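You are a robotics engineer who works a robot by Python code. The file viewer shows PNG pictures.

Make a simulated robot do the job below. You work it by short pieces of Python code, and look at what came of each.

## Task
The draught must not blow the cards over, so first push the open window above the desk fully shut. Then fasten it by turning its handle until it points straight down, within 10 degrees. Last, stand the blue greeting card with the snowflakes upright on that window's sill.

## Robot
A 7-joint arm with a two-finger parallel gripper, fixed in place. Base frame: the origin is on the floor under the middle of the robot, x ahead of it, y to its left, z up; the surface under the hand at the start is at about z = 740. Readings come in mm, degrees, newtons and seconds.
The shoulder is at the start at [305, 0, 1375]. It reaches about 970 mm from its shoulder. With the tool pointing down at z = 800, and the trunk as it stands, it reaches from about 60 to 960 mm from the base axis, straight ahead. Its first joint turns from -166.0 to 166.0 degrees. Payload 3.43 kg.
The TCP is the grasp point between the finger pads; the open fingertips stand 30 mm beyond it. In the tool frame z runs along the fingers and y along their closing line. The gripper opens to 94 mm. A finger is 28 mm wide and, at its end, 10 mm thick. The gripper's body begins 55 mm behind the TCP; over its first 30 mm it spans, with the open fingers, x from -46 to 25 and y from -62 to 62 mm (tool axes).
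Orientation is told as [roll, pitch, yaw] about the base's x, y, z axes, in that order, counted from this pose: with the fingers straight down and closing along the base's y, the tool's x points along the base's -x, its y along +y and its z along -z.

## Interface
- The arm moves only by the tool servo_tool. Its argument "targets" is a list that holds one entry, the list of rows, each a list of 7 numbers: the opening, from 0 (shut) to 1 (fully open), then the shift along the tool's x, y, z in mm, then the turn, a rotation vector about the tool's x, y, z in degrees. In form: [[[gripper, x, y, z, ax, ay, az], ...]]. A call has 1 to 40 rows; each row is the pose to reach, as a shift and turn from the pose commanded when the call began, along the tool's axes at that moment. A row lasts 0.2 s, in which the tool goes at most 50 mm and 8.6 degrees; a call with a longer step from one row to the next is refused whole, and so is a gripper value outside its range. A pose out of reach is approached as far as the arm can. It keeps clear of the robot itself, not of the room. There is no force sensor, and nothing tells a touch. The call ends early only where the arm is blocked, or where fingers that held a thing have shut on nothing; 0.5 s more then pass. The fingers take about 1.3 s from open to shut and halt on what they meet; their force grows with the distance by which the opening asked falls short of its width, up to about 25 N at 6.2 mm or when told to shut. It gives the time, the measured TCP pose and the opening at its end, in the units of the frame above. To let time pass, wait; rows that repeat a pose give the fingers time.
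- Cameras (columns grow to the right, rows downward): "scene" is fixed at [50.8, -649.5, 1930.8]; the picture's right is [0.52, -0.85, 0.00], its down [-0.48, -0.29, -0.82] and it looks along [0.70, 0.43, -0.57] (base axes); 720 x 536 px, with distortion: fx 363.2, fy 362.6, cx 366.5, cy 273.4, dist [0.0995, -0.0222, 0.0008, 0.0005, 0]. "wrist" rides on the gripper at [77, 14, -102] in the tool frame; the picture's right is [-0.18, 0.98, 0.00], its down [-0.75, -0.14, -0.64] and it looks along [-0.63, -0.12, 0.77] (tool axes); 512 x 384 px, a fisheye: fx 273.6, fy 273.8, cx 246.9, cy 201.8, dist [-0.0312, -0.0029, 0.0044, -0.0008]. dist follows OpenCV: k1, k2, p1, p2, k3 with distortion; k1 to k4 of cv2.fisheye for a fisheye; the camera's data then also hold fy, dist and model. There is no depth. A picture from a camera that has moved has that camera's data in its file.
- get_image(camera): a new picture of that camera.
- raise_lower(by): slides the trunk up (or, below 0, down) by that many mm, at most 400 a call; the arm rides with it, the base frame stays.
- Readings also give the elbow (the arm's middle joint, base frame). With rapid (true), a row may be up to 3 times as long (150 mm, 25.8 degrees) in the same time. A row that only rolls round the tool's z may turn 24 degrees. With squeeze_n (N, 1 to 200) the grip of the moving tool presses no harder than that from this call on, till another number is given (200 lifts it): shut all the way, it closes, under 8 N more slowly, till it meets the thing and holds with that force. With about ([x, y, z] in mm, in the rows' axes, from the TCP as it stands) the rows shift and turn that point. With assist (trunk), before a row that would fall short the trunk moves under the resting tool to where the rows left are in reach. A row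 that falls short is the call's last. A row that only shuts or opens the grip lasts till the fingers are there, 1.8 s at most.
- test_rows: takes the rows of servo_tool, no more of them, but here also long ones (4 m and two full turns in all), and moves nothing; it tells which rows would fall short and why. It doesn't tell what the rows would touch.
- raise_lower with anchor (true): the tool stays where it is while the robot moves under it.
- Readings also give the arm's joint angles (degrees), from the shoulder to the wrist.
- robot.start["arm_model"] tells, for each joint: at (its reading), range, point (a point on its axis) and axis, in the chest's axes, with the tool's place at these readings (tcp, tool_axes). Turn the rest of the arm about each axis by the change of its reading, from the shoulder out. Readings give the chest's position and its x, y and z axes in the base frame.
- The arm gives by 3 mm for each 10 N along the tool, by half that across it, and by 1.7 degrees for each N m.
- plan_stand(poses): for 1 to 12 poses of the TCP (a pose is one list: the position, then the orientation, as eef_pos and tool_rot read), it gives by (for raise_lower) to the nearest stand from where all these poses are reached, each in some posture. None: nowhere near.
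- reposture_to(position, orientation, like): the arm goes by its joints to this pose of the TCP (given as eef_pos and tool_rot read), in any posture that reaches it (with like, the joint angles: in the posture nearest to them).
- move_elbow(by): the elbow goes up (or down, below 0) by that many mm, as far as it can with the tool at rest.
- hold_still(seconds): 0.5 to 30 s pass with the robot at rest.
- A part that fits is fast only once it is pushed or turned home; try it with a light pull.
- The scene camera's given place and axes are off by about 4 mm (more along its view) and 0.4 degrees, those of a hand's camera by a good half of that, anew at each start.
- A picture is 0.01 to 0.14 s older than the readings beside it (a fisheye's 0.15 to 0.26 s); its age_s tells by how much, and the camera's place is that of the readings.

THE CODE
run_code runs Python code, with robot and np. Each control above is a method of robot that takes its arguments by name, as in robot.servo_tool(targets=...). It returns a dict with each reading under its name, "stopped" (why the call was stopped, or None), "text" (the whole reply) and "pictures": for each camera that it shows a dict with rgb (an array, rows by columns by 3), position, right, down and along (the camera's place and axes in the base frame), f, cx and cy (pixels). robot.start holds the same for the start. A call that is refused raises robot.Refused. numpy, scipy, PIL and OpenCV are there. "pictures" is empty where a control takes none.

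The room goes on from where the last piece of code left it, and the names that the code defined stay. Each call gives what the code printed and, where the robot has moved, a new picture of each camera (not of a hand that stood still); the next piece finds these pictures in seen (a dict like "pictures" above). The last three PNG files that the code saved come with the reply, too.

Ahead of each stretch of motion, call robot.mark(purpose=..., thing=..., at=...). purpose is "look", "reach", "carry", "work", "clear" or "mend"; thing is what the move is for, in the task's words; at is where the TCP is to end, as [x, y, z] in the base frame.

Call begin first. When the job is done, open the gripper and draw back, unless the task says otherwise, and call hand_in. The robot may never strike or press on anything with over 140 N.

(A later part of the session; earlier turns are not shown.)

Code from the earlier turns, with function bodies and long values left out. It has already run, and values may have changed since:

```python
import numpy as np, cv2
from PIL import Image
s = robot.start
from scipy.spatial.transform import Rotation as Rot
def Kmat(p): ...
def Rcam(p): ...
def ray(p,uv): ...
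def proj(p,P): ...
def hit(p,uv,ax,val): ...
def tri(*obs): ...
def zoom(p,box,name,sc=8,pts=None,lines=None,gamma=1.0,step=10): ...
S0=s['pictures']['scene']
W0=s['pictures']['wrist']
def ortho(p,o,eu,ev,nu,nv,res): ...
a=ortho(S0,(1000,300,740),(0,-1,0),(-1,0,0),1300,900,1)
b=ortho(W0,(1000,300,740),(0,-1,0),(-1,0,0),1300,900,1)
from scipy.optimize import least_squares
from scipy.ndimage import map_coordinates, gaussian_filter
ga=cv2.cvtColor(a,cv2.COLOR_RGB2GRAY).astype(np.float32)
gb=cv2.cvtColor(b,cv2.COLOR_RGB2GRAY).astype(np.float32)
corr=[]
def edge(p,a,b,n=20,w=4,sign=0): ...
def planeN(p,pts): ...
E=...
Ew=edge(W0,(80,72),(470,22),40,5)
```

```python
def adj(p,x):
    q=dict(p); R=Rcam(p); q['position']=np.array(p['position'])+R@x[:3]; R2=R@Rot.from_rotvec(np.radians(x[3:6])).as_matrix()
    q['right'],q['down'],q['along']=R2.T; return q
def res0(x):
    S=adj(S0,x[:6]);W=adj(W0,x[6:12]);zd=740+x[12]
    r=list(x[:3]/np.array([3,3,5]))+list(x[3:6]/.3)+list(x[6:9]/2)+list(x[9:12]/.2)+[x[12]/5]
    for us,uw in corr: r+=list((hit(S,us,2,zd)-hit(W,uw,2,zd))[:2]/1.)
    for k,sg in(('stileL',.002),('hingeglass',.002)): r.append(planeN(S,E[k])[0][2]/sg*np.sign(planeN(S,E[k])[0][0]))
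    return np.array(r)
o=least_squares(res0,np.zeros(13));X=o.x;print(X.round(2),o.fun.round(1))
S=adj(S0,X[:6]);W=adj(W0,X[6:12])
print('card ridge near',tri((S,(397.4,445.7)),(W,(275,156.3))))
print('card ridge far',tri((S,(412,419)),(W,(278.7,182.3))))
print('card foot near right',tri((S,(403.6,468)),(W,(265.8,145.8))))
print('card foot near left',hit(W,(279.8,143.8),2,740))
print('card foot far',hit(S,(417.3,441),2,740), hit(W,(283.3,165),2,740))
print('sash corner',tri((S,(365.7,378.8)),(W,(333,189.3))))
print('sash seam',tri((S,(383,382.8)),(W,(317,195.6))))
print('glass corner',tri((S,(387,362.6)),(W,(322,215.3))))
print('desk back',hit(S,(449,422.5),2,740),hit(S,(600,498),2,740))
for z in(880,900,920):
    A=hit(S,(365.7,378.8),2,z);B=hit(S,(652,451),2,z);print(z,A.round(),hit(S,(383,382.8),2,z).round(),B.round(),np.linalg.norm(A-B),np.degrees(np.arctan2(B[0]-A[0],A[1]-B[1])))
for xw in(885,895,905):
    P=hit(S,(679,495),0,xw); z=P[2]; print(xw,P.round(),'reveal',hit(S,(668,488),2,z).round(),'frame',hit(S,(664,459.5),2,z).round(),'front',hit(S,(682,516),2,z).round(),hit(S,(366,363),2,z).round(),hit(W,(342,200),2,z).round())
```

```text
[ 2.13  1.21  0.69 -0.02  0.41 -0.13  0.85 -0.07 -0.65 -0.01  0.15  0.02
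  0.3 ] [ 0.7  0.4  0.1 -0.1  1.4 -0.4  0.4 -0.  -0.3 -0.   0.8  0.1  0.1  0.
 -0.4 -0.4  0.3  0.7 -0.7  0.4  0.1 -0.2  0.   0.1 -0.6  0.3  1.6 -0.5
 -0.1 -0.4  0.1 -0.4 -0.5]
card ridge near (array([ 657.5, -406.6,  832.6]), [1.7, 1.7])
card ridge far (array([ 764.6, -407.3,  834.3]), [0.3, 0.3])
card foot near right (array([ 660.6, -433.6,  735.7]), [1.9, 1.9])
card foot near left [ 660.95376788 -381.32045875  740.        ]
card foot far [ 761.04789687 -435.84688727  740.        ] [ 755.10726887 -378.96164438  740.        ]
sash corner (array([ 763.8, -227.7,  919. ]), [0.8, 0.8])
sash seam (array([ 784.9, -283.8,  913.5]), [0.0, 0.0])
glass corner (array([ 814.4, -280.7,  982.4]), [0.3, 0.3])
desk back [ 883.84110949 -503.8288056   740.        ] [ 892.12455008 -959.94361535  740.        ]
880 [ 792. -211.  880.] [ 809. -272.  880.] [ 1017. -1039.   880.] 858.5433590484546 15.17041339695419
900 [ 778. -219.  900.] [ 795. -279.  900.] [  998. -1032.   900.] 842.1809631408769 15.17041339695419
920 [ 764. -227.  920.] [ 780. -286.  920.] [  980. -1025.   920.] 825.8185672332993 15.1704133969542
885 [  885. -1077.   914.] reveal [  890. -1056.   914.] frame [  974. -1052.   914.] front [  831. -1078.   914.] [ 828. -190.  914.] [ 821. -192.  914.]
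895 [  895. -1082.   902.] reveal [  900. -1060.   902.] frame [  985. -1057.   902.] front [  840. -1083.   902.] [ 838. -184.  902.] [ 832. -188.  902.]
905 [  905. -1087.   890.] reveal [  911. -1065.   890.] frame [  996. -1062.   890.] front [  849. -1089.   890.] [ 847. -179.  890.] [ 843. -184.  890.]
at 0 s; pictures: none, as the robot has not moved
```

```python
def hitp(p,uv,P,n):
    o,d=ray(p,uv); return o+d*((np.array(P)-o)@n)/(d@n)
zb=915;A=hit(S,(365.7,378.8),2,zb);B=hit(S,(652,451),2,zb)
e=(B-A)/np.linalg.norm(B-A); n=np.array([-e[1],e[0],0]); print(A,B,e,n)
for off in (0,10): print('rose top',off,hitp(S,(371.5,277.5),A-off*n,n).round(),hitp(S,(381.5,278.5),A-off*n,n).round())
for off in (10,20): print('hub',off,hitp(S,(375.5,289),A-off*n,n).round())
for off in (35,45,55):
    p0=hitp(S,(373,292.7),A-off*n,n);p1=hitp(S,(418,302),A-off*n,n);print(off,p0.round(),p1.round(),((p0-A)@e).round(),((p1-A)@e).round())
R0=np.diag([-1.,1,-1])
def Rof(rpy): return Rot.from_euler('xyz',rpy,degrees=True).as_matrix()@R0
def rpyof(R): return Rot.from_matrix(R@R0.T).as_euler('xyz',degrees=True)
am=s['arm_model']
def fk(q,chest=np.array(s['chest position'])):
    R=np.eye(3);t=np.zeros(3);pts=[]
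    for i in range(7):
        ax=np.array(am['axis'][i]);ax/=np.linalg.norm(ax);pt=np.array(am['point'][i]);pts.append(R@pt+t+chest)
        Ri=Rot.from_rotvec(ax*np.radians(q[i]-am['at'][i])).as_matrix(); t=R@(pt-Ri@pt)+t;R=R@Ri
    return R@np.array(am['tcp'])+t+chest,R@np.array(am['tool_axes']).T,np.array(pts)
cur={'p':np.array(s['eef_pos']),'R':Rof(s['tool_rot'])}
def row(g,p,R,c=None):
    c=c or cur
    return [float(g)]+list(map(float,c['R'].T@(np.array(p)-c['p'])))+list(map(float,Rot.from_matrix(c['R'].T@R).as_rotvec(degrees=True)))
def frame(z,x):
    z=np.array(z,float)/np.linalg.norm(z);x=np.array(x,float);x=x-z*(x@z);x/=np.linalg.norm(x);return np.array([x,np.cross(z,x),z]).T
G=hitp(S,(400,298.2),A-45*n,n);print('G',G)
for nm,xx in(('A',-e),('B',e)):
    Rg=frame(n,xx); Rz=Rot.from_euler('z',-15.2,degrees=True).as_matrix(); Gc=B+Rz@(G-B);Rc=Rz@Rg
    piv=Gc+np.array([0,70,0]); rows=[row(1,G-150*n,Rg),row(1,G,Rg),row(1,Gc,Rc)]
    for an in(45,90):
        Rx=Rot.from_euler('x',an,degrees=True).as_matrix(); rows.append(row(1,piv+Rx@(Gc-piv),Rx@Rc))
    print(nm,rpyof(Rg),np.round(rows[0]));print(robot.test_rows(targets=[rows]))
```

```text
[ 767.45631765 -225.39891186  915.        ] [  984.63593202 -1026.38720096   915.        ] [ 0.26169082 -0.96515176  0.        ] [0.96515176 0.26169082 0.        ]
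rose top 0 [ 771. -240. 1345.] [ 779. -267. 1347.]
rose top 10 [ 762. -245. 1352.] [ 770. -272. 1355.]
hub 10 [ 766. -257. 1315.]
hub 20 [ 757. -262. 1323.]
35 [ 741. -262. 1320.] [ 774. -382. 1316.] 29.0 153.0
45 [ 732. -268. 1328.] [ 764. -386. 1324.] 31.0 154.0
55 [ 723. -273. 1336.] [ 755. -389. 1332.] 34.0 155.0
G [ 751.738275   -339.38725491 1326.03147105]
A [ 90.          0.        -74.8295866] [   1. -349.   54.  196.  -76.  -58.   58.]
{'stopped': None, 'text': "would fall short: row 1, 2, 3, 4, 5 (row 1: the arm would meet the robot's body; short by 372.0 mm and 104.0 degrees; another posture of the arm reaches the last pose; with assist the robot looks for a place from which the rows are in reach)", 'would fall short': "row 1, 2, 3, 4, 5 (row 1: the arm would meet the robot's body; short by 372.0 mm and 104.0 degrees; another posture of the arm reaches the last pose; with assist the robot looks for a place from which the rows are in reach)", 'pictures': {}}
B [-90.          0.        105.1704134] [   1. -349.   54.  196.   62.  -80.  -80.]
{'stopped': None, 'text': "would fall short: row 1, 2, 3, 4, 5 (row 1: the arm would meet the robot's body; short by 292.0 mm and 94.0 degrees; another posture of the arm reaches the last pose; with assist the robot looks for a place from which the rows are in reach)", 'would fall short': "row 1, 2, 3, 4, 5 (row 1: the arm would meet the robot's body; short by 292.0 mm and 94.0 degrees; another posture of the arm reaches the last pose; with assist the robot looks for a place from which the rows are in reach)", 'pictures': {}}
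at 0 s; pictures: scene, wrist
```

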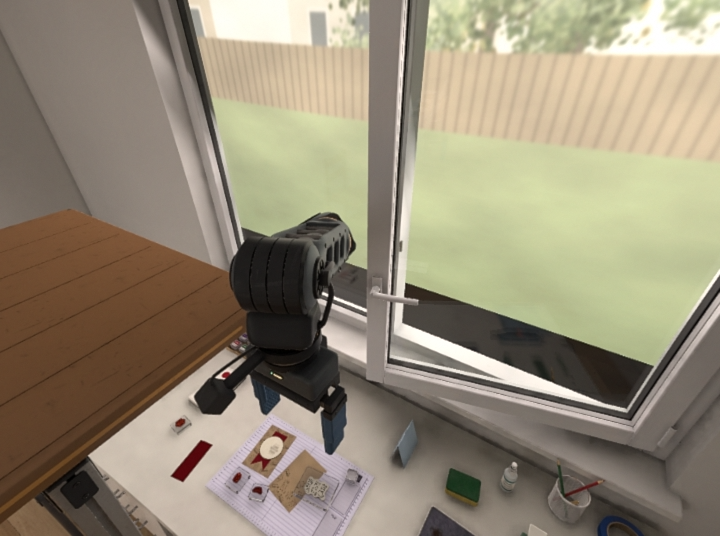

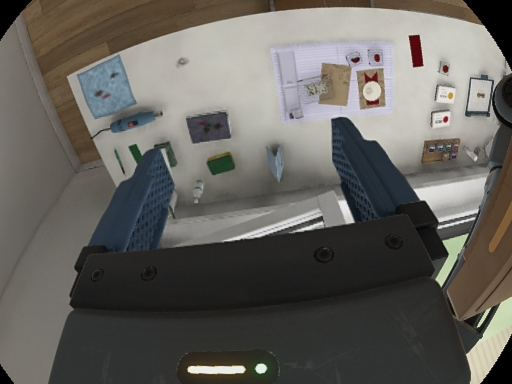

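```python
lo,hi=np.array(am['range']).T
def ik(p,R,q0,w=1e-2,chest=np.array(s['chest position'])):
    def r(q):
        P,RR,_=fk(q,chest); return np.r_[(P-p),Rot.from_matrix(R.T@RR).as_rotvec(degrees=True)*3,w*(q-q0)]
    o=least_squares(r,np.clip(q0,lo+1,hi-1),bounds=(lo,hi),max_nfev=80); return o.x,np.linalg.norm(o.fun[:6])
q0=np.array(am['at']); print(fk(q0)[2].round())
rng=np.random.default_rng(0)
for nm,xx in(('A',-e),('B',e)):
    Rg=frame(n,xx);sol=[]
    for i in range(25):
        q,er=ik(G-140*n,Rg,q0 if i==0 else rng.uniform(lo,hi))
        if er<1: sol.append(q)
    sol.sort(key=lambda q:np.linalg.norm(q-q0))
    for q in sol[:12]: print(nm,q.round(),'elbow',fk(q)[2][3].round(),np.linalg.norm(q-q0).round())
for z in(1550,1600,1650): print(z,hit(S,(70,209),2,z).round(),hit(S,(230,274),2,z).round(),hit(S,(240,310),2,z).round(),hit(S,(0,490),2,z).round())
```

```text
[[ 305.    0. 1476.]
 [ 305.    0. 1376.]
 [ 383.  -73. 1432.]
 [ 535. -262. 1580.]
 [ 460. -334. 1642.]
 [ 256. -431. 1730.]
 [ 256. -431. 1660.]]
A [ 120.  118. -122.  120.   64.   47.  119.] elbow [ 154. -333. 1549.] 230.0
A [  37.   38.   48.  120. -102.  115. -124.] elbow [ 501. -186. 1075.] 233.0
A [  37.   38.   48.  120. -102.  115. -124.] elbow [ 502. -186. 1075.] 233.0
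A [ 88.  29. -16. 120.  94. -83.  59.] elbow [ 323. -230. 1043.] 238.0
A [  55.   31.   25.  120.   85. -101.   58.] elbow [ 427. -203. 1048.] 238.0
A [  84.   29.  -11.  120.  -88.   86. -121.] elbow [ 336. -226. 1042.] 241.0
A [ 129.   95. -101.  120.   23.   27.  153.] elbow [  80. -336. 1402.] 243.0
A [ 129.   94. -101.  120.   21.   27.  154.] elbow [  79. -335. 1397.] 244.0
A [  37.   38.   48.  120.   78. -115.   56.] elbow [ 502. -186. 1075.] 244.0
A [ 116.   40.  -52.  120.  -76.   62. -125.] elbow [ 212. -264. 1084.] 259.0
A [-49. -75.  93. 120. 149. -29.  21.] elbow [  81. -321. 1272.] 275.0
A [-49. -81.  89. 120. 164. -26.   8.] elbow [  75. -327. 1310.] 283.0
B [ 85.  29. -12. 120. -87.  85.  59.] elbow [ 334. -227. 1042.] 195.0
B [131.  73. -86. 120. -34.  30.  24.] elbow [  83. -319. 1262.] 216.0
B [127.  55. -71. 120. -62.  45.  47.] elbow [ 133. -293. 1156.] 219.0
B [-54. -54. 110. 120. -63.  46.  48.] elbow [ 137. -292. 1150.] 247.0
B [-57. -49. 115. 120. -68.  52.  51.] elbow [ 161. -282. 1123.] 247.0
B [-59. -45. 120. 120. -71.  56.  53.] elbow [ 179. -275. 1107.] 247.0
B [-49. -84.  86. 120.  -7.  25.  -0.] elbow [  74. -329. 1331.] 250.0
B [-78. -33. 147. 120. -82.  75.  58.] elbow [ 276. -244. 1054.] 258.0
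B [ 116.   40.  -53.  120.  104.  -62. -125.] elbow [ 210. -265. 1084.] 282.0
B [  37.   38.   48.  120.   78. -115. -124.] elbow [ 502. -186. 1075.] 285.0
B [ 121.  116. -119.  120. -119.  -44.  121.] elbow [ 141. -335. 1533.] 321.0
B [-132.  -33. -147.  120.  -97.  106.   58.] elbow [ 451. -197. 1054.] 349.0
1550 [ 395.  346. 1550.] [ 395. -160. 1550.] [ 333. -251. 1550.] [  38. -261. 1550.]
1600 [ 349.  215. 1600.] [ 350. -225. 1600.] [ 296. -304. 1600.] [  40. -312. 1600.]
1650 [ 304.   83. 1650.] [ 305. -289. 1650.] [ 259. -357. 1650.] [  42. -364. 1650.]
at 0 s; pictures: none, as the robot has not moved
```

```python
Rg=frame(n,e);Pre=G-140*n
def sweep(qa,qb,N=11):
    Pa=fk(qa)[0];Pb=fk(qb)[0];u=(Pb-Pa)/np.linalg.norm(Pb-Pa)
    for t in np.linspace(0,1,N):
        P,R,J=fk(qa+(qb-qa)*t); d=P-Pa
        print(round(t,1),'tcp',P.round(),'off',np.linalg.norm(d-u*(d@u)).round(),'z',R[:,2].round(2),'elb',J[3].round(),'wr',J[5].round(),'elb-sash',((A-J[3])@n).round())
for ql in([85,29,-12,120,-87,85,59],[60,30,18,120,-94,98,58]):
    qb,er=ik(Pre,Rg,np.array(ql,float));print(qb.round());sweep(q0,qb)
def T(*ps):
    r=robot.test_rows(targets=[[row(1,p,R) for p,R in ps]]);return r['text']
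Rd=cur['R']
print(T(([400,-480,1350],Rd)))
print(T(([400,-480,1250],Rd),(Pre,Rg)))
print(T(([400,-520,1300],Rof([0,-20,0])),(Pre,Rg)))
print(T(([450,-450,1350],Rd),([520,-430,1250],Rof([0,-45,15])),(Pre,Rg)))
print(T(([450,-450,1350],Rd),([520,-430,1250],Rof([0,-45,15])),(Pre,frame(n,-e))))
```

```text
[ 85.  29. -12. 120. -87.  85.  59.]
0.0 tcp [ 256. -432. 1525.] off 0.0 z [ 0. -0. -1.] elb [ 535. -262. 1580.] wr [ 256. -431. 1730.] elb-sash 234.0
0.1 tcp [ 209. -375. 1530.] off 65.0 z [-0.26  0.25 -0.93] elb [ 535. -296. 1528.] wr [ 262. -426. 1721.] elb-sash 243.0
0.2 tcp [ 195. -316. 1553.] off 123.0 z [-0.39  0.52 -0.76] elb [ 527. -324. 1472.] wr [ 275. -423. 1708.] elb-sash 258.0
0.3 tcp [ 216. -268. 1583.] off 173.0 z [-0.38  0.77 -0.51] elb [ 511. -346. 1414.] wr [ 294. -426. 1689.] elb-sash 279.0
0.4 tcp [ 267. -240. 1608.] off 208.0 z [-0.24  0.94 -0.26] elb [ 490. -359. 1354.] wr [ 316. -432. 1661.] elb-sash 303.0
0.5 tcp [ 337. -236. 1615.] off 224.0 z [-0.01  1.   -0.04] elb [ 464. -363. 1295.] wr [ 339. -441. 1623.] elb-sash 329.0
0.6 tcp [ 413. -253. 1599.] off 216.0 z [0.26 0.96 0.12] elb [ 435. -357. 1236.] wr [ 361. -449. 1575.] elb-sash 355.0
0.7 tcp [ 485. -284. 1558.] off 185.0 z [0.52 0.84 0.19] elb [ 405. -340. 1180.] wr [ 380. -455. 1519.] elb-sash 379.0
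0.8 tcp [ 545. -321. 1494.] off 135.0 z [0.73 0.66 0.18] elb [ 377. -312. 1128.] wr [ 395. -455. 1457.] elb-sash 399.0
0.9 tcp [ 589. -354. 1414.] off 71.0 z [0.88 0.46 0.11] elb [ 353. -274. 1082.] wr [ 408. -447. 1391.] elb-sash 413.0
1.0 tcp [ 617. -376. 1326.] off 0.0 z [ 0.97  0.26 -0.  ] elb [ 333. -227. 1042.] wr [ 419. -430. 1326.] elb-sash 420.0
[ 60.  30.  18. 120. -93.  98.  59.]
0.0 tcp [ 256. -432. 1525.] off 0.0 z [ 0. -0. -1.] elb [ 535. -262. 1580.] wr [ 256. -431. 1730.] elb-sash 234.0
0.1 tcp [ 230. -382. 1514.] off 56.0 z [-0.22  0.28 -0.94] elb [ 547. -287. 1527.] wr [ 275. -439. 1706.] elb-sash 229.0
0.2 tcp [ 225. -333. 1523.] off 103.0 z [-0.34  0.56 -0.76] elb [ 552. -306. 1470.] wr [ 295. -447. 1678.] elb-sash 229.0
0.3 tcp [ 244. -292. 1543.] off 141.0 z [-0.35  0.79 -0.51] elb [ 551. -319. 1411.] wr [ 316. -453. 1647.] elb-sash 233.0
0.4 tcp [ 286. -266. 1564.] off 170.0 z [-0.24  0.94 -0.24] elb [ 544. -326. 1351.] wr [ 336. -459. 1612.] elb-sash 242.0
0.5 tcp [ 345. -259. 1575.] off 185.0 z [-0.05  1.    0.01] elb [ 531. -325. 1292.] wr [ 355. -464. 1573.] elb-sash 255.0
0.6 tcp [ 414. -268. 1568.] off 185.0 z [0.2  0.96 0.19] elb [ 513. -317. 1234.] wr [ 373. -465. 1530.] elb-sash 270.0
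0.7 tcp [ 483. -291. 1539.] off 166.0 z [0.46 0.84 0.28] elb [ 491. -301. 1179.] wr [ 388. -464. 1482.] elb-sash 287.0
0.8 tcp [ 544. -321. 1486.] off 128.0 z [0.69 0.67 0.27] elb [ 465. -277. 1128.] wr [ 401. -458. 1432.] elb-sash 305.0
0.9 tcp [ 590. -351. 1413.] off 72.0 z [0.87 0.47 0.17] elb [ 438. -246. 1083.] wr [ 412. -447. 1379.] elb-sash 323.0
1.0 tcp [ 617. -376. 1326.] off 0.0 z [ 0.97  0.26 -0.  ] elb [ 410. -207. 1044.] wr [ 419. -430. 1326.] elb-sash 341.0
every row is in reach
would fall short: row 2 (row 2: the arm would meet the robot's body; short by 82.0 mm and 41.0 degrees; another posture of the arm reaches the last pose; with assist the robot looks for a place from which the rows are in reach)
would fall short: row 2 (row 2: the arm would meet the robot's body; short by 111.0 mm and 50.0 degrees; another posture of the arm reaches the last pose; with assist the robot looks for a place from which the rows are in reach)
would fall short: row 3 (row 3: the arm would meet the robot's body; short by 70.0 mm and 52.0 degrees; another posture of the arm reaches the last pose; with assist the robot looks for a place from which the rows are in reach)
would fall short: row 3 (row 3: the arm would meet the robot's body; short by 87.0 mm and 66.0 degrees; another posture of the arm reaches the last pose; with assist the robot looks for a place from which the rows are in reach)
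at 0 s; pictures: scene, wrist
```

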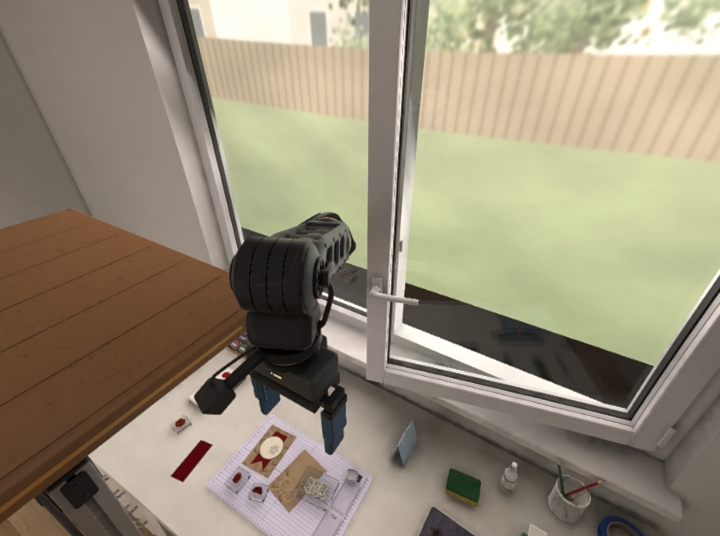

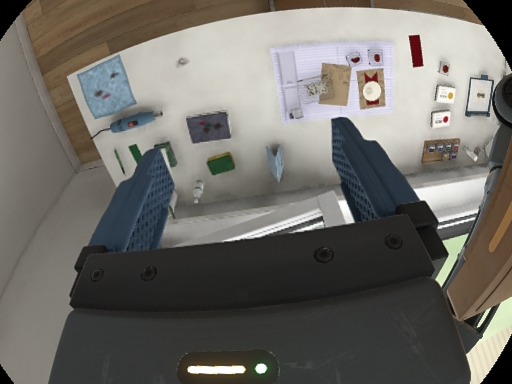

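```python
import time
def rest(Rg):
    Rz=Rot.from_euler('z',-15.2,degrees=True).as_matrix(); Gc=B+Rz@(G-B);Rc=Rz@Rg;piv=Gc+np.array([0,75,0])
    ps=[(Pre,Rg),(G,Rg),(Gc,Rc)]
    for an in(45,90):
        Rx=Rot.from_euler('x',an,degrees=True).as_matrix(); ps.append((piv+Rx@(Gc-piv),Rx@Rc))
    return ps
def slerp(Ra,Rb,t): return Ra@Rot.from_rotvec(Rot.from_matrix(Ra.T@Rb).as_rotvec()*t).as_matrix()
t0=time.time();found=[];log=[]
for i in range(200):
    nm,xx=(('A',-e),('B',e))[i%2];Rg=frame(n,xx)
    t=rng.uniform(.3,.7);dp=rng.uniform([-60,-220,-120],[100,30,100]);dr=rng.normal(0,28,3)
    p=cur['p']+(Pre-cur['p'])*t+dp;R=Rot.from_rotvec(dr,degrees=True).as_matrix()@slerp(cur['R'],Rg,t)
    tx=T((p,R),*rest(Rg));log.append((nm,p,R,tx))
    if 'every' in tx: found.append((nm,p,R));print(nm,p.round(),R[:,2].round(2),R[:,0].round(2),dp.round(),dr.round())
    if time.time()-t0>50:break
print(i,time.time()-t0)
for l in log[:20]:print(l[0],l[1].round(),l[2][:,2].round(2),l[3][18:140])
```

```text
40 50.022422552108765
A [ 508. -562. 1404.] [ 0.66  0.28 -0.7 ] row 1, 2, 3, 4, 5, 6 (row 1: the arm would meet the robot's body; short by 259.0 mm and 56.0 degrees; another posture of t
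B [ 496. -603. 1347.] [ 0.76  0.08 -0.64] row 2, 3, 4, 6 (row 2: the arm would meet the robot's body; short by 189.0 mm and 35.0 degrees; another posture of the arm
A [ 463. -467. 1424.] [ 0.03  0.58 -0.82] row 1, 2, 3, 4, 5, 6 (row 1: the arm would meet the robot's body; short by 97.0 mm and 22.0 degrees; another posture of th
B [ 393. -422. 1446.] [ 0.67  0.2  -0.72] row 1, 2, 3, 4, 5, 6 (row 1: the arm would meet the robot's body; short by 131.0 mm and 38.0 degrees; another posture of t
A [ 402. -587. 1557.] [ 0.18  0.93 -0.32] row 1, 2, 3, 4, 5, 6 (row 1: the arm would meet the robot's body; short by 187.0 mm and 74.0 degrees; another posture of t
B [ 459. -469. 1485.] [ 0.32 -0.45 -0.83] row 2, 3, 4, 6 (row 2: the arm would meet the robot's body; short by 135.0 mm and 47.0 degrees; another posture of the arm
A [ 374. -577. 1518.] [ 0.02  0.28 -0.96] row 1, 2, 3, 4, 5, 6 (row 1: the arm would meet the robot's body; short by 120.0 mm and 13.0 degrees; another posture of t
B [ 437. -421. 1463.] [ 0.45 -0.72 -0.53] row 1, 2, 3, 4, 5, 6 (row 1: the arm would meet the robot's body; short by 52.0 mm and 17.0 degrees; another posture of th
A [ 568. -570. 1437.] [ 0.63  0.39 -0.67] row 1, 2, 3, 4, 5, 6 (row 1: the arm would meet the robot's body; short by 304.0 mm and 71.0 degrees; another posture of t
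B [ 485. -607. 1329.] [ 0.88  0.37 -0.31] row 1, 2, 3, 6 (row 1: the arm would meet the robot's body; short by 307.0 mm and 67.0 degrees; another posture of the arm
A [ 453. -470. 1489.] [0.38 0.69 0.61] row 1, 2, 3, 4, 5, 6 (row 1: the arm would meet the robot's body; short by 191.0 mm and 123.0 degrees; another posture of 
B [ 581. -419. 1462.] [ 0.56 -0.2  -0.8 ] row 2, 3, 6 (row 2: the arm would meet the robot's body; short by 91.0 mm and 42.0 degrees; another posture of the arm rea
A [ 463. -588. 1453.] [ 0.1   0.67 -0.73] row 1, 2, 3, 4, 5, 6 (row 1: the arm would meet the robot's body; short by 193.0 mm and 42.0 degrees; another posture of t
B [ 422. -530. 1470.] [ 0.35  0.71 -0.61] row 1, 2, 3, 4, 6 (row 1: the arm would meet the robot's body; short by 180.0 mm and 85.0 degrees; another posture of the 
A [ 455. -552. 1353.] [-0.2  -0.08 -0.98] row 2, 3, 4, 5, 6 (row 2: the arm would meet the robot's body; short by 104.0 mm and 47.0 degrees; another posture of the 
B [ 553. -481. 1452.] [ 0.52 -0.54 -0.66] row 2, 3, 4, 6 (row 2: the arm would meet the robot's body; short by 85.0 mm and 38.0 degrees; another posture of the arm 
A [ 442. -421. 1481.] [-0.34  0.93 -0.11] row 1, 2, 3, 4, 5, 6 (row 1: the arm would meet the robot's body; short by 134.0 mm and 59.0 degrees; another posture of t
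B [ 502. -573. 1463.] [ 0.75  0.31 -0.58] row 1, 2, 3, 6 (row 1: the arm would meet the robot's body; short by 250.0 mm and 82.0 degrees; another posture of the arm
A [ 523. -470. 1336.] [ 0.39  0.9  -0.19] row 1, 2, 3, 4, 5, 6 (row 1: the arm would meet the robot's body; short by 276.0 mm and 70.0 degrees; another posture of t
B [ 349. -493. 1369.] [ 0.4   0.03 -0.92] row 2, 3, 4, 6 (row 2: the arm would meet the robot's body; short by 174.0 mm and 68.0 degrees; another posture of the arm
at 0 s; pictures: scene, wrist
```

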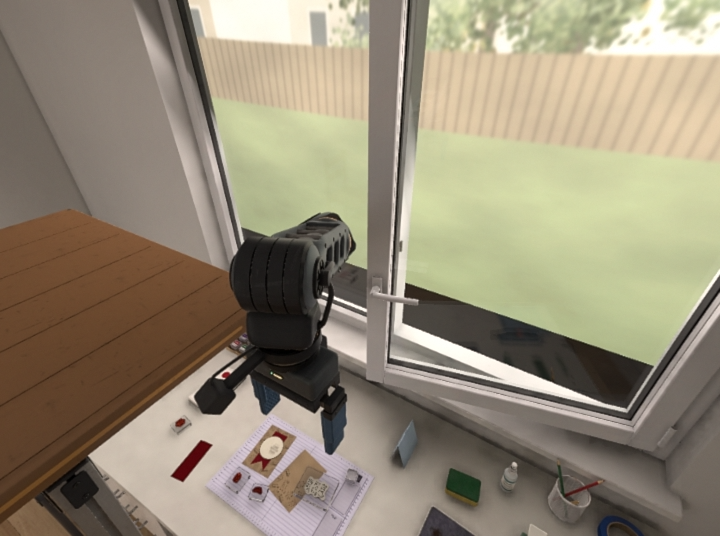

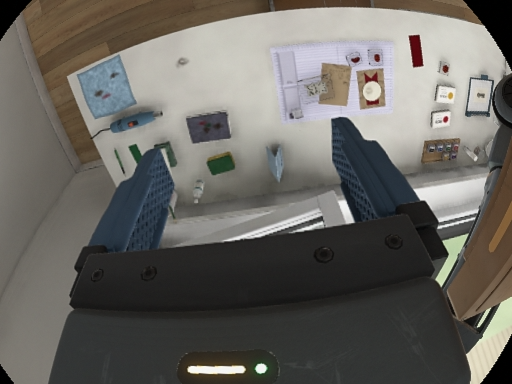

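```python
def jac(q):
    P,R,_=fk(q);J=np.zeros((6,7))
    for i in range(7):
        d=np.zeros(7);d[i]=.01;P2,R2,_=fk(q+d);J[:,i]=np.r_[P2-P,Rot.from_matrix(R2@R.T).as_rotvec(degrees=True)]/.01
    return P,R,J
def follow(q,p,R,N=12):
    P0,Ra,_=fk(q);q=q.copy()
    for t in list(np.linspace(0,1,N)[1:])+[1]:
        P,RR,J=jac(q);er=np.r_[P0+(p-P0)*t-P,Rot.from_matrix(slerp(Ra,R,t)@RR.T).as_rotvec(degrees=True)];q+=np.linalg.pinv(J)@er
    return q
Rg=frame(n,e);qb,_=ik(Pre,Rg,np.array([75,29,0,120,-90,90,59.]))
for p,R in [([400,-440,1380],slerp(Rd,Rg,.15)),([440,-420,1340],slerp(Rd,Rg,.2)),([470,-410,1330],slerp(Rd,Rg,.3)),([400,-400,1380],Rof([25,0,10])),([450,-390,1340],Rof([30,-10,20]))]:
    qm=follow(q0,np.array(p,float),R);Ps=[fk(qm+(qb-qm)*t) for t in np.linspace(0,1,15)]
    L=sum(np.linalg.norm(Ps[i+1][0]-Ps[i][0]) for i in range(14));An=sum(np.degrees(Rot.from_matrix(Ps[i][1].T@Ps[i+1][1]).magnitude()) for i in range(14))
    print(p,qm.round(),fk(qm)[2][3].round(),'len',L.round(),'rot',An.round(),'mid',Ps[7][0].round(),Ps[7][1][:,2].round(2),'elb-handle',min(np.linalg.norm(x[2][3]-np.array([732,-268,1328])) for x in Ps).round(),T((p,R))[:110])
```

```text
[400, -440, 1380] [ 25. 108.  71. 118.  79. 104.  23.] [ 633. -194. 1513.] len 850.0 rot 251.0 mid [ 316. -214. 1539.] [-0.26  0.96 -0.1 ] elb-handle 140.0 every row is in reach
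[440, -420, 1340] [ 19. 106.  74. 125.  86. 102.  20.] [ 656. -160. 1496.] len 881.0 rot 257.0 mid [ 309. -202. 1517.] [-0.32  0.94 -0.14] elb-handle 119.0 every row is in reach
[470, -410, 1330] [ 16. 109.  78. 130.  94. 102.  10.] [ 658. -142. 1513.] len 922.0 rot 270.0 mid [ 293. -194. 1501.] [-0.35  0.91 -0.23] elb-handle 116.0 every row is in reach
[400, -400, 1380] [ 28. 102.  72. 104.  51. 117.  27.] [ 633. -217. 1469.] len 696.0 rot 225.0 mid [ 373. -256. 1546.] [-0.04  1.    0.08] elb-handle 136.0 every row is in reach
[450, -390, 1340] [ 24. 102.  80. 102.  53. 119.  21.] [ 647. -197. 1463.] len 723.0 rot 234.0 mid [ 365. -265. 1534.] [-0.05  0.99  0.1 ] elb-handle 124.0 every row is in reach
at 0 s; pictures: scene, wrist
```

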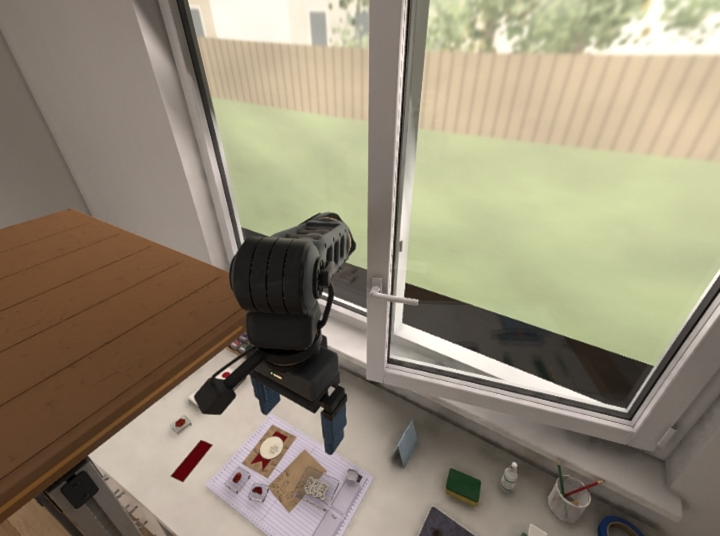

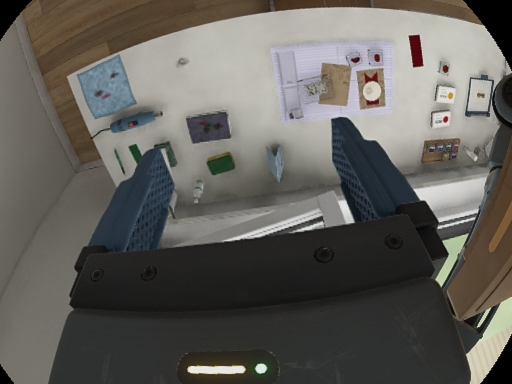

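```python
for z in(1540,1550,1560,1570,1580): print(z,hit(W,(460,320),2,z).round(),hit(S,(230,274),2,z).round(),hit(S,(240,310),2,z).round())
gp=np.array([[x,y,30] for x in(-14,14) for y in(-60,60)]+[[x,y,z] for x in(-46,30) for y in(-65,65) for z in(-55,-110)]+[[100,14,-100],[100,14,-130],[85,14,-80]],float)
def boxd(P,lo_,hi_): 
    d=np.maximum(np.array(lo_)-P,P-np.array(hi_)); return (np.linalg.norm(np.maximum(d,0),axis=1)+np.minimum(d.max(1),0)).min()
def evals(qa,qb):
    Ps=[fk(qa+(qb-qa)*t) for t in np.linspace(0,1,21)];Pa=Ps[0][0];u=Ps[-1][0]-Pa;u/=np.linalg.norm(u)
    L=sum(np.linalg.norm(Ps[i+1][0]-Ps[i][0]) for i in range(20));An=sum(np.degrees(Rot.from_matrix(Ps[i][1].T@Ps[i+1][1]).magnitude()) for i in range(20))
    off=max(np.linalg.norm((x[0]-Pa)-u*((x[0]-Pa)@u)) for x in Ps)
    cl=min(boxd(x[0]+gp@x[1].T,(-400,-285,1520),(385,285,1575)) for x in Ps)
    return round(L),round(An),round(off),round(cl)
for p in([617,-376,1326],[617,-450,1300],[600,-520,1300],[640,-520,1280],[600,-580,1300],[620,-480,1220],[650,-600,1326]):
    for q3 in(0,20,40):
        qb,er=ik(np.array(p,float),Rg,np.array([75-.8*q3,30+q3*.15,q3,110,-90-.2*q3,90+.4*q3,59.]))
        print(p,qb.round(),round(er,1),evals(q0,qb))
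```

```text
1540 [ 496. -199. 1540.] [ 404. -147. 1540.] [ 340. -241. 1540.]
1550 [ 459. -225. 1550.] [ 395. -160. 1550.] [ 333. -251. 1550.]
1560 [ 422. -250. 1560.] [ 386. -173. 1560.] [ 326. -262. 1560.]
1570 [ 386. -275. 1570.] [ 377. -186. 1570.] [ 318. -272. 1570.]
1580 [ 349. -301. 1580.] [ 368. -199. 1580.] [ 311. -283. 1580.]
[617, -376, 1326] [ 75.  28.   0. 120. -90.  90.  59.] 0.0 (751, 231, 208, -26)
[617, -376, 1326] [ 59.  30.  20. 120. -94.  99.  59.] 0.0 (690, 231, 186, -27)
[617, -376, 1326] [ 44.  34.  39. 120. -99. 109.  57.] 0.0 (643, 232, 169, -27)
[617, -450, 1300] [ 77.  33.   1. 106. -88.  92.  49.] 0.0 (787, 231, 200, -25)
[617, -450, 1300] [ 62.  34.  20. 106. -94. 101.  48.] 0.0 (723, 232, 181, -26)
[617, -450, 1300] [  49.   38.   38.  106. -101.  111.   47.] 0.0 (677, 233, 168, -26)
[600, -520, 1300] [ 79.  40.   2.  92. -87.  95.  42.] 0.0 (811, 232, 197, -10)
[600, -520, 1300] [ 67.  41.  20.  92. -95. 104.  42.] 0.0 (748, 232, 180, -7)
[600, -520, 1300] [  57.   45.   36.   92. -103.  113.   40.] 0.0 (705, 234, 170, -11)
[640, -520, 1280] [ 76.  39.   1.  89. -89.  92.  38.] 0.0 (856, 232, 208, -4)
[640, -520, 1280] [ 64.  41.  18.  89. -97. 100.  38.] 0.0 (793, 233, 191, -5)
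[640, -520, 1280] [  54.   44.   35.   89. -106.  109.   36.] 0.0 (750, 234, 180, -9)
[600, -580, 1300] [ 80.  47.   2.  77. -87.  96.  34.] 0.0 (858, 232, 211, 4)
[600, -580, 1300] [ 71.  49.  18.  77. -97. 104.  34.] 0.0 (801, 233, 195, 1)
[600, -580, 1300] [  63.   52.   33.   77. -106.  112.   32.] 0.0 (762, 234, 185, 4)
[620, -480, 1220] [ 77.  30.   1.  96. -89.  93.  35.] 0.0 (834, 232, 186, -14)
[620, -480, 1220] [ 63.  31.  20.  96. -95. 101.  35.] 0.0 (770, 233, 172, -14)
[620, -480, 1220] [  51.   35.   39.   96. -102.  109.   34.] 0.0 (724, 235, 163, -10)
[650, -600, 1326] [ 77.  54.   1.  69. -89.  92.  32.] 0.0 (916, 233, 242, 12)
[650, -600, 1326] [ 69.  55.  16.  69. -99. 100.  32.] 0.0 (863, 234, 225, 11)
[650, -600, 1326] [  62.   57.   30.   69. -109.  107.   30.] 0.0 (825, 235, 213, 9)
at 0 s; pictures: none, as the robot has not moved
```

```python
from scipy.optimize import minimize
AX=np.array(am['axis']);AX/=np.linalg.norm(AX,axis=1)[:,None];PT=np.array(am['point']);KK=[np.array([[0,-a_[2],a_[1]],[a_[2],0,-a_[0]],[-a_[1],a_[0],0]]) for a_ in AX]
def fkv(Q):
    N=len(Q);R=np.tile(np.eye(3),(N,1,1));t=np.zeros((N,3));ch=np.array(s['chest position'])
    for i in range(7):
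        if i==3: el=R@PT[i]+t+ch
        an=np.radians(Q[:,i]-am['at'][i])[:,None,None];Ri=np.eye(3)+np.sin(an)*KK[i]+(1-np.cos(an))*KK[i]@KK[i]
        t=np.einsum('nij,nj->ni',R,PT[i]-Ri@PT[i])+t;R=R@Ri
    return R@np.array(am['tcp'])+t+ch,R@np.array(am['tool_axes']).T,el
def stats(qm,qb):
    Q=np.vstack([np.linspace(q0,qm,12),np.linspace(qm,qb,12)[1:]]);P,R,el=fkv(Q)
    L=np.linalg.norm(np.diff(P,axis=0),axis=1).sum();An=np.degrees(np.arccos(np.clip((np.einsum('nij,nij->n',R[1:],R[:-1])-1)/2,-1,1))).sum()
    pts=(P[:,None]+np.einsum('nij,kj->nki',R,gp)).reshape(-1,3)
    return L,An,boxd(pts,(-400,-285,1520),(385,285,1575)),np.linalg.norm(el-np.array([732,-268,1328]),axis=1).min(),P,R,el
best={}
for nm,xx,q7 in(('B',e,59),('A',-e,-121)):
    qb,_=ik(Pre,frame(n,xx),np.array([75,29,0,120,-90,90,q7],float))
    def cost(qm):
        L,An,cl,ce=stats(qm,qb)[:4];return L+1.0*An+5*max(0,60-cl)+5*max(0,170-ce)+.5*(np.abs(qm-q0).max()+np.abs(qb-qm).max())
    o=minimize(cost,(q0+qb)/2,method='Powell',bounds=list(zip(lo+6,hi-6)));qm=o.x;best[nm]=(qm,qb)
    st=stats(qm,qb);print(nm,qm.round(),qb.round(),np.round(st[:4]))
    for i in range(0,23,2):print(st[4][i].round(),st[5][i][:,2].round(2),st[5][i][:,0].round(2),st[6][i].round())
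```

```text
B [ 48.   9.  42. 112. -29.  98.  42.] [ 75.  28.   0. 120. -90.  90.  59.] [590. 248.  60. 170.]
[ 256. -432. 1525.] [ 0. -0. -1.] [-1.  0. -0.] [ 535. -262. 1580.]
[ 248. -398. 1467.] [-0.35  0.4  -0.84] [-0.89  0.14  0.44] [ 567. -298. 1453.]
[ 255. -362. 1441.] [-0.54  0.72 -0.44] [-0.57  0.07  0.82] [ 566. -303. 1316.]
[ 288. -337. 1424.] [-0.48  0.87  0.07] [-0.13 -0.15  0.98] [ 533. -276. 1186.]
[ 341. -326. 1389.] [-0.21  0.84  0.51] [ 0.29 -0.44  0.85] [ 473. -217. 1078.]
[ 398. -316. 1320.] [0.18 0.66 0.73] [ 0.58 -0.67  0.46] [ 393. -134. 1004.]
[ 445. -309. 1279.] [0.46 0.56 0.7 ] [ 0.64 -0.75  0.18] [355. -97. 986.]
[ 492. -316. 1294.] [0.59 0.56 0.58] [ 0.63 -0.77  0.1 ] [ 365. -120.  994.]
[ 533. -326. 1306.] [0.71 0.54 0.45] [ 0.58 -0.81  0.04] [ 371. -145. 1003.]
[ 568. -338. 1315.] [0.82 0.48 0.3 ] [ 0.51 -0.86 -0.  ] [ 373. -170. 1014.]
[ 596. -355. 1321.] [0.91 0.39 0.15] [ 0.4  -0.92 -0.02] [ 370. -195. 1027.]
[ 617. -376. 1326.] [ 0.97  0.26 -0.  ] [ 0.26 -0.97 -0.  ] [ 363. -219. 1040.]
A [ 47.   7.  40. 113. -18. 101. -86.] [  75.   28.    0.  120.  -90.   90. -121.] [611. 246.  60. 170.]
[ 256. -432. 1525.] [ 0. -0. -1.] [-1.  0. -0.] [ 535. -262. 1580.]
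[ 251. -402. 1463.] [-0.34  0.38 -0.86] [-0.93 -0.23  0.27] [ 568. -298. 1451.]
[ 256. -367. 1428.] [-0.54  0.69 -0.49] [-0.84 -0.45  0.29] [ 566. -302. 1312.]
[ 281. -338. 1404.] [-0.53  0.85 -0.02] [-0.84 -0.52  0.15] [ 532. -273. 1181.]
[ 322. -317. 1370.] [-0.32  0.85  0.42] [-0.92 -0.38  0.06] [ 469. -212. 1073.]
[ 368. -296. 1311.] [0.02 0.72 0.7 ] [-0.99 -0.1   0.13] [ 387. -126. 1000.]
[ 416. -284. 1282.] [0.29 0.63 0.71] [-0.95  0.13  0.27] [349. -89. 983.]
[ 471. -293. 1298.] [0.47 0.64 0.61] [-0.88  0.33  0.33] [ 361. -113.  991.]
[ 520. -305. 1310.] [0.63 0.61 0.48] [-0.77  0.54  0.34] [ 369. -139. 1001.]
[ 561. -323. 1318.] [0.78 0.54 0.33] [-0.62  0.73  0.29] [ 372. -166. 1013.]
[ 594. -346. 1322.] [0.89 0.42 0.16] [-0.45  0.88  0.17] [ 370. -193. 1026.]
[ 617. -376. 1326.] [0.97 0.26 0.  ] [-0.26  0.97  0.  ] [ 363. -219. 1040.]
at 0 s; pictures: none, as the robot has not moved
```

```python
qb=best['B'][1];qm=np.array([53,14,34,114,-36,97,44.])
st=stats(qm,qb);print(np.round(st[:4]));assert st[2]>45
def upd(r):
    cur['p']=np.array(r['eef_pos'],float);cur['R']=Rof(r['tool_rot']);cur['r']=r
    print(r['stopped'],r['eef_pos'],r['tool_rot'],'w',r['grip_width'],'q',r['joint angles'],'elb',r['elbow'],'t',r['time_s'])
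Pm,Rm,_=fk(qm);Rg=frame(n,e)
robot.mark(purpose='reach',thing='window handle',at=[round(float(v)) for v in G])
upd(robot.reposture_to(position=Pm.tolist(),orientation=rpyof(Rm).tolist(),like=qm.tolist()))
if cur['r']['stopped'] is None and np.abs(np.array(cur['r']['joint angles'])-qm).max()<40:
    upd(robot.reposture_to(position=Pre.tolist(),orientation=rpyof(Rg).tolist(),like=qb.tolist()))
print(cur['r']['text'])
```

```text
[581. 244.  33. 180.]
Traceback (most recent call last):
  File "code14", line 3, in <module>
    st=stats(qm,qb);print(np.round(st[:4]));assert st[2]>45
                                                   ^^^^^^^^
AssertionError
at 0 s; pictures: none, as the robot has not moved
```

```python
qm,qb=best['B']
def upd(r):
    cur['p']=np.array(r['eef_pos'],float);cur['R']=Rof(r['tool_rot']);cur['r']=r
    print(r['stopped'],r['eef_pos'],r['tool_rot'],'w',r['grip_width'],'q',r['joint angles'],'elb',r['elbow'],'t',r['time_s'])
Pm,Rm,_=fk(qm);Rg=frame(n,e)
robot.mark(purpose='reach',thing='window handle',at=[round(float(v)) for v in G])
upd(robot.reposture_to(position=Pm.tolist(),orientation=rpyof(Rm).tolist(),like=qm.tolist()))
if cur['r']['stopped'] is None and np.abs(np.array(cur['r']['joint angles'])-qm).max()<40:
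    upd(robot.reposture_to(position=Pre.tolist(),orientation=rpyof(Rg).tolist(),like=qb.tolist()))
print(cur['r']['text'])
```

```text
Traceback (most recent call last):
  File "code15", line 8, in <module>
    upd(robot.reposture_to(position=Pm.tolist(),orientation=rpyof(Rm).tolist(),like=qm.tolist()))
        ~~~~~~~~~~~~~~~~~~^^^^^^^^^^^^^^^^^^^^^^^^^^^^^^^^^^^^^^^^^^^^^^^^^^^^^^^^^^^^^^^^^^^^^^
Refused: it found no way there; nothing moved
at 0 s; pictures: scene, wrist
```

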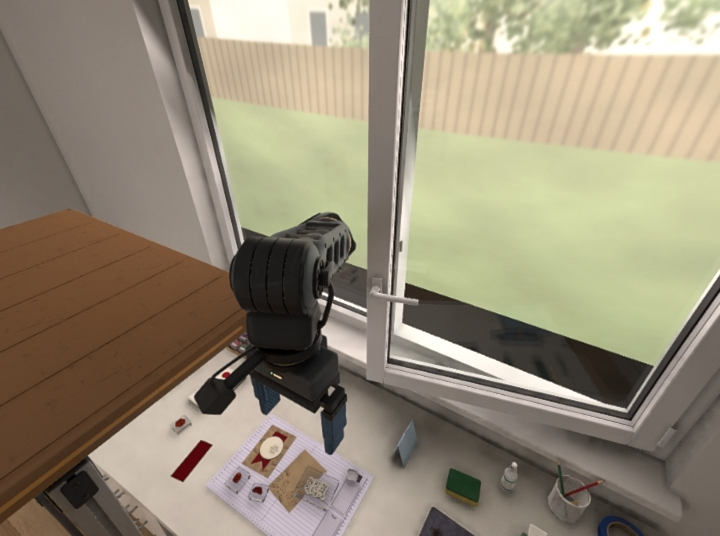

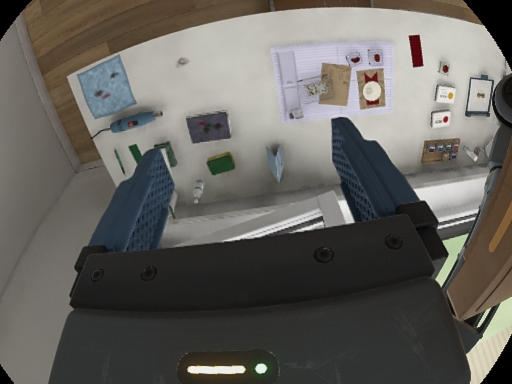

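```python
zoom(W0,(400,0,512,384),'a.png',4,gamma=.7,step=20);zoom(S0,(0,380,200,536),'b.png',6,gamma=.7,step=20)
def stats(qm,qb,qa=q0):
    Q=np.vstack([np.linspace(qa,qm,12),np.linspace(qm,qb,12)[1:]]);P,R,el=fkv(Q)
    L=np.linalg.norm(np.diff(P,axis=0),axis=1).sum();An=np.degrees(np.arccos(np.clip((np.einsum('nij,nij->n',R[1:],R[:-1])-1)/2,-1,1))).sum()
    pts=(P[:,None]+np.einsum('nij,kj->nki',R,gp)).reshape(-1,3)
    return L,An,boxd(pts,(-400,-280,1470),(380,280,1575)),np.linalg.norm(el-np.array([732,-268,1328]),axis=1).min(),P,R,el
def cost(qm):
    L,An,cl,ce=stats(qm,qb)[:4];return L+1.0*An+8*max(0,85-cl)+5*max(0,170-ce)+.5*(np.abs(qm-q0).max()+np.abs(qb-qm).max())
for i in range(4):
    o=minimize(cost,(q0+qb)/2+rng.normal(0,8,7),method='Nelder-Mead',bounds=list(zip(lo+6,hi-6)),options=dict(maxfev=2500));qm=o.x
    st=stats(qm,qb);print(round(o.fun),qm.round(),np.round(st[:4]))
    for i in (3,6,9,11,16):print('  ',st[4][i].round(),st[5][i][:,2].round(2),st[5][i][:,0].round(2),st[6][i].round())
```

```text
867 [ 46.  57.  47.  67. -15. 103.  29.] [540. 254.  85. 170.]
   [ 263. -433. 1511.] [-0.47  0.4  -0.78] [-0.86 -0.03  0.51] [ 564. -295. 1474.]
   [ 304. -452. 1510.] [-0.73  0.64 -0.23] [-0.48 -0.24  0.84] [ 569. -306. 1360.]
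   [ 389. -492. 1477.] [-0.65  0.63  0.42] [ 0.03 -0.54  0.84] [ 552. -294. 1247.]
   [ 460. -520. 1416.] [-0.41  0.5   0.76] [ 0.33 -0.7   0.63] [ 528. -273. 1177.]
   [ 538. -437. 1436.] [0.47 0.64 0.61] [ 0.6  -0.74  0.31] [ 446. -271. 1110.]
856 [ 48.  61.  43.  70.  -1. 106.  64.] [530. 253.  86. 177.]
   [ 260. -434. 1514.] [-0.43  0.34 -0.83] [-0.85  0.16  0.51] [ 560. -296. 1482.]
   [ 292. -449. 1511.] [-0.71  0.59 -0.39] [-0.4   0.12  0.91] [ 564. -311. 1376.]
   [ 357. -479. 1486.] [-0.73  0.66  0.19] [ 0.22 -0.04  0.97] [ 549. -305. 1270.]
   [ 413. -503. 1443.] [-0.59  0.6   0.54] [ 0.6  -0.13  0.79] [ 528. -290. 1203.]
   [ 515. -412. 1462.] [0.35 0.74 0.57] [ 0.83 -0.54  0.18] [ 447. -281. 1122.]
841 [ 48.  59.  41.  70.  -3. 108.  32.] [519. 249.  85. 175.]
   [ 263. -432. 1515.] [-0.44  0.35 -0.83] [-0.88  0.02  0.47] [ 561. -296. 1479.]
   [ 300. -445. 1512.] [-0.7   0.61 -0.37] [-0.54 -0.12  0.84] [ 565. -310. 1371.]
   [ 372. -474. 1484.] [-0.7   0.68  0.21] [-0.06 -0.35  0.93] [ 549. -302. 1262.]
   [ 433. -494. 1435.] [-0.55  0.62  0.56] [ 0.27 -0.51  0.82] [ 527. -285. 1194.]
   [ 526. -408. 1450.] [0.37 0.75 0.55] [ 0.68 -0.62  0.39] [ 446. -278. 1117.]
code16:11: OptimizeWarning: Initial guess is not within the specified bounds
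  o=minimize(cost,(q0+qb)/2+rng.normal(0,8,7),method='Nelder-Mead',bounds=list(zip(lo+6,hi-6)),options=dict(maxfev=2500));qm=o.x
855 [ 46.  59.  46.  66. -10. 109.  57.] [528. 254.  85. 170.]
   [ 268. -434. 1512.] [-0.45  0.39 -0.81] [-0.85  0.1   0.52] [ 563. -294. 1478.]
   [ 311. -451. 1506.] [-0.71  0.64 -0.3 ] [-0.39  0.    0.92] [ 569. -306. 1368.]
   [ 390. -485. 1471.] [-0.67  0.67  0.31] [ 0.24 -0.2   0.95] [ 554. -297. 1259.]
   [ 455. -507. 1415.] [-0.49  0.58  0.66] [ 0.62 -0.3   0.72] [ 532. -278. 1190.]
   [ 533. -426. 1438.] [0.42 0.7  0.57] [ 0.78 -0.6   0.16] [ 449. -275. 1116.]
at 0 s; pictures: a.png, b.png
```

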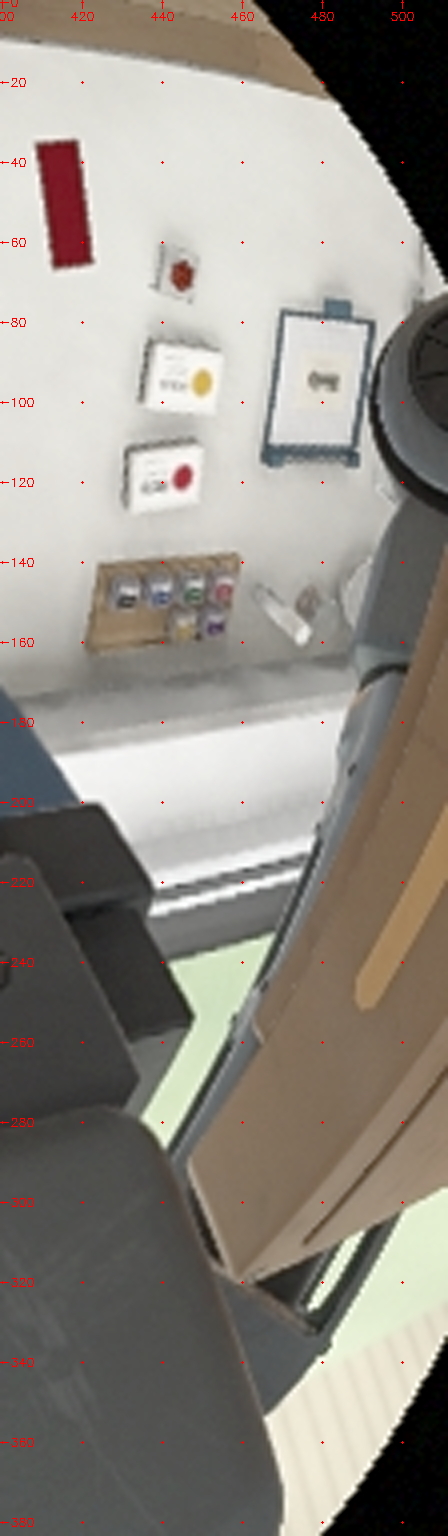

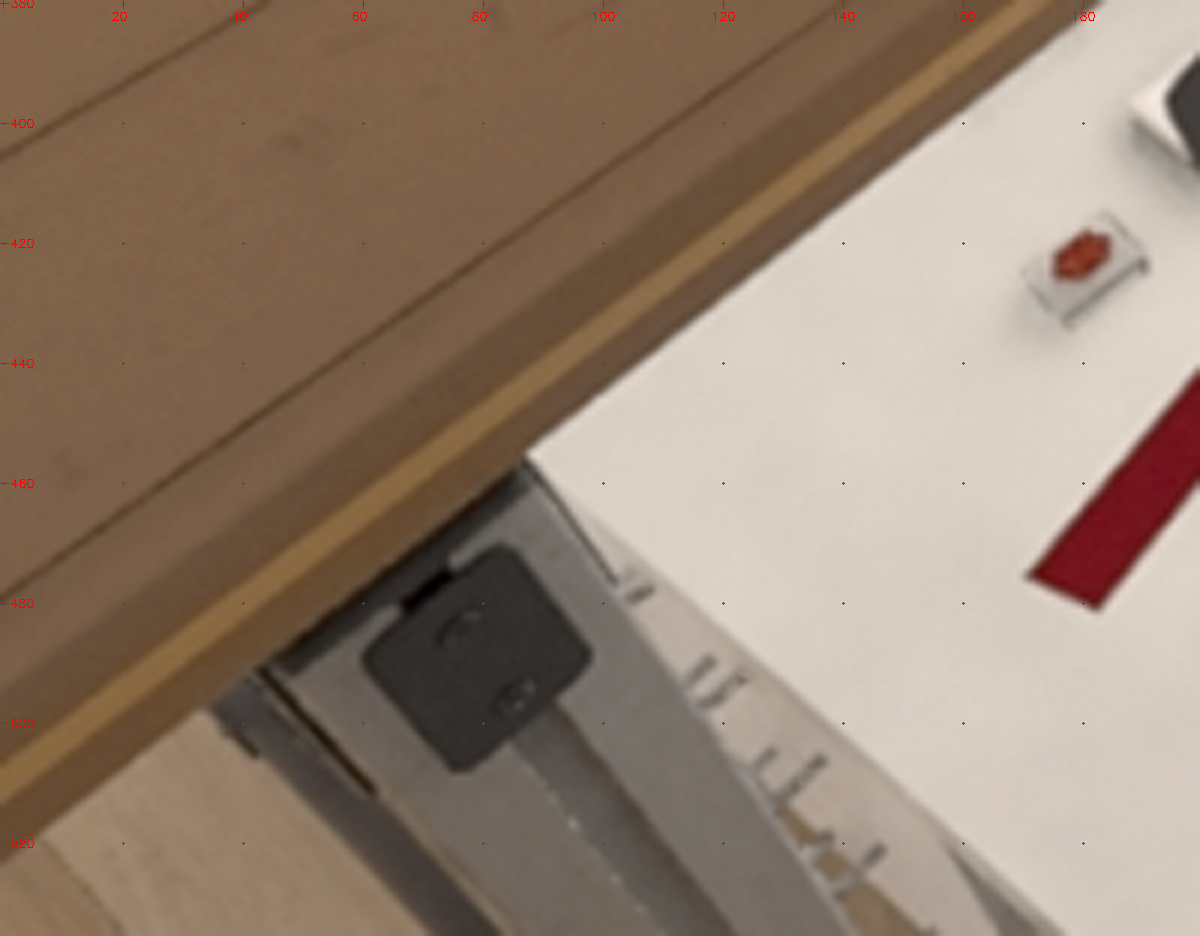

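```python
qm=np.array([48,58,41,70,-5,106,32.]);print(np.round(stats(qm,qb)[:4]))
Pm,Rm,_=fk(qm)
robot.mark(purpose='reach',thing='window handle',at=[round(float(v)) for v in G])
upd(robot.reposture_to(position=Pm.tolist(),orientation=rpyof(Rm).tolist(),like=qm.tolist()))
if cur['r']['stopped'] is None and np.abs(np.array(cur['r']['joint angles'])-qm).max()<30:
    upd(robot.reposture_to(position=Pre.tolist(),orientation=rpyof(Rg).tolist(),like=qb.tolist()))
print(cur['r']['text'])
```

```text
[520. 250.  84. 176.]
Traceback (most recent call last):
  File "code17", line 5, in <module>
    upd(robot.reposture_to(position=Pm.tolist(),orientation=rpyof(Rm).tolist(),like=qm.tolist()))
        ~~~~~~~~~~~~~~~~~~^^^^^^^^^^^^^^^^^^^^^^^^^^^^^^^^^^^^^^^^^^^^^^^^^^^^^^^^^^^^^^^^^^^^^^
Refused: it found no way there; nothing moved
at 0 s; pictures: scene, wrist
```

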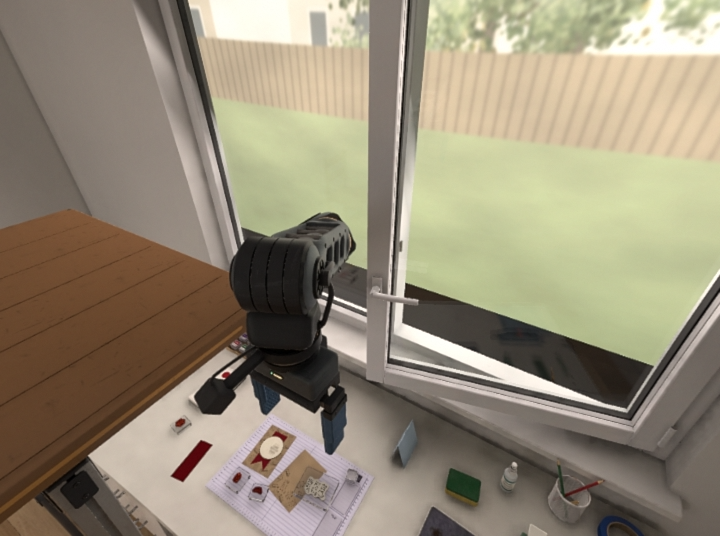

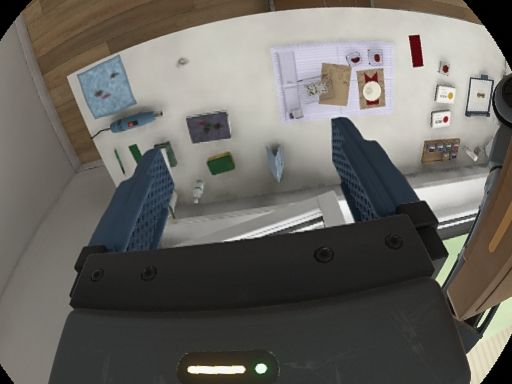

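```python
def curve(qm,qb,N=14,qa=q0):
    t=np.linspace(0,1,N+1)[1:,None];c=2*qm-(qa+qb)/2;Q=(1-t)**2*qa+2*t*(1-t)*c+t**2*qb
    P,R,el=fkv(Q);return [(P[i],R[i]) for i in range(N)]
for qm_ in([48,58,41,70,-5,106,32.],[52,62,35,72,-15,108,36.],[50,40,38,85,-20,108,38.]):
    cv=curve(np.array(qm_),qb);q=q0.copy()
    for p,R in cv: q=follow(q,p,R,4)
    print(qm_,'->',q.round(),T(*cv[:-1],*rest(Rg)))
```

```text
[48, 58, 41, 70, -5, 106, 32.0] -> [ 59.  30.  20. 120. -94.  99.  59.] would fall short: row 11 (row 11: joint 6 at its end (1 is at the shoulder); short by 38.0 mm and 314.0 degrees; another posture of the arm reaches the last pose; with assist the robot looks for a place from which the rows are in reach)
[52, 62, 35, 72, -15, 108, 36.0] -> [ 60.  30.  19. 120. -94.  99.  59.] would fall short: row 10 (row 10: joint 6 at its end (1 is at the shoulder); short by 44.0 mm and 319.0 degrees; another posture of the arm reaches the last pose; with assist the robot looks for a place from which the rows are in reach)
[50, 40, 38, 85, -20, 108, 38.0] -> [ 48.  33.  34. 120. -97. 106.  58.] would fall short: row 9 (row 9: joint 6 at its end (1 is at the shoulder); short by 39.0 mm and 321.0 degrees; another posture of the arm reaches the last pose; with assist the robot looks for a place from which the rows are in reach)
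at 0 s; pictures: scene, wrist
```

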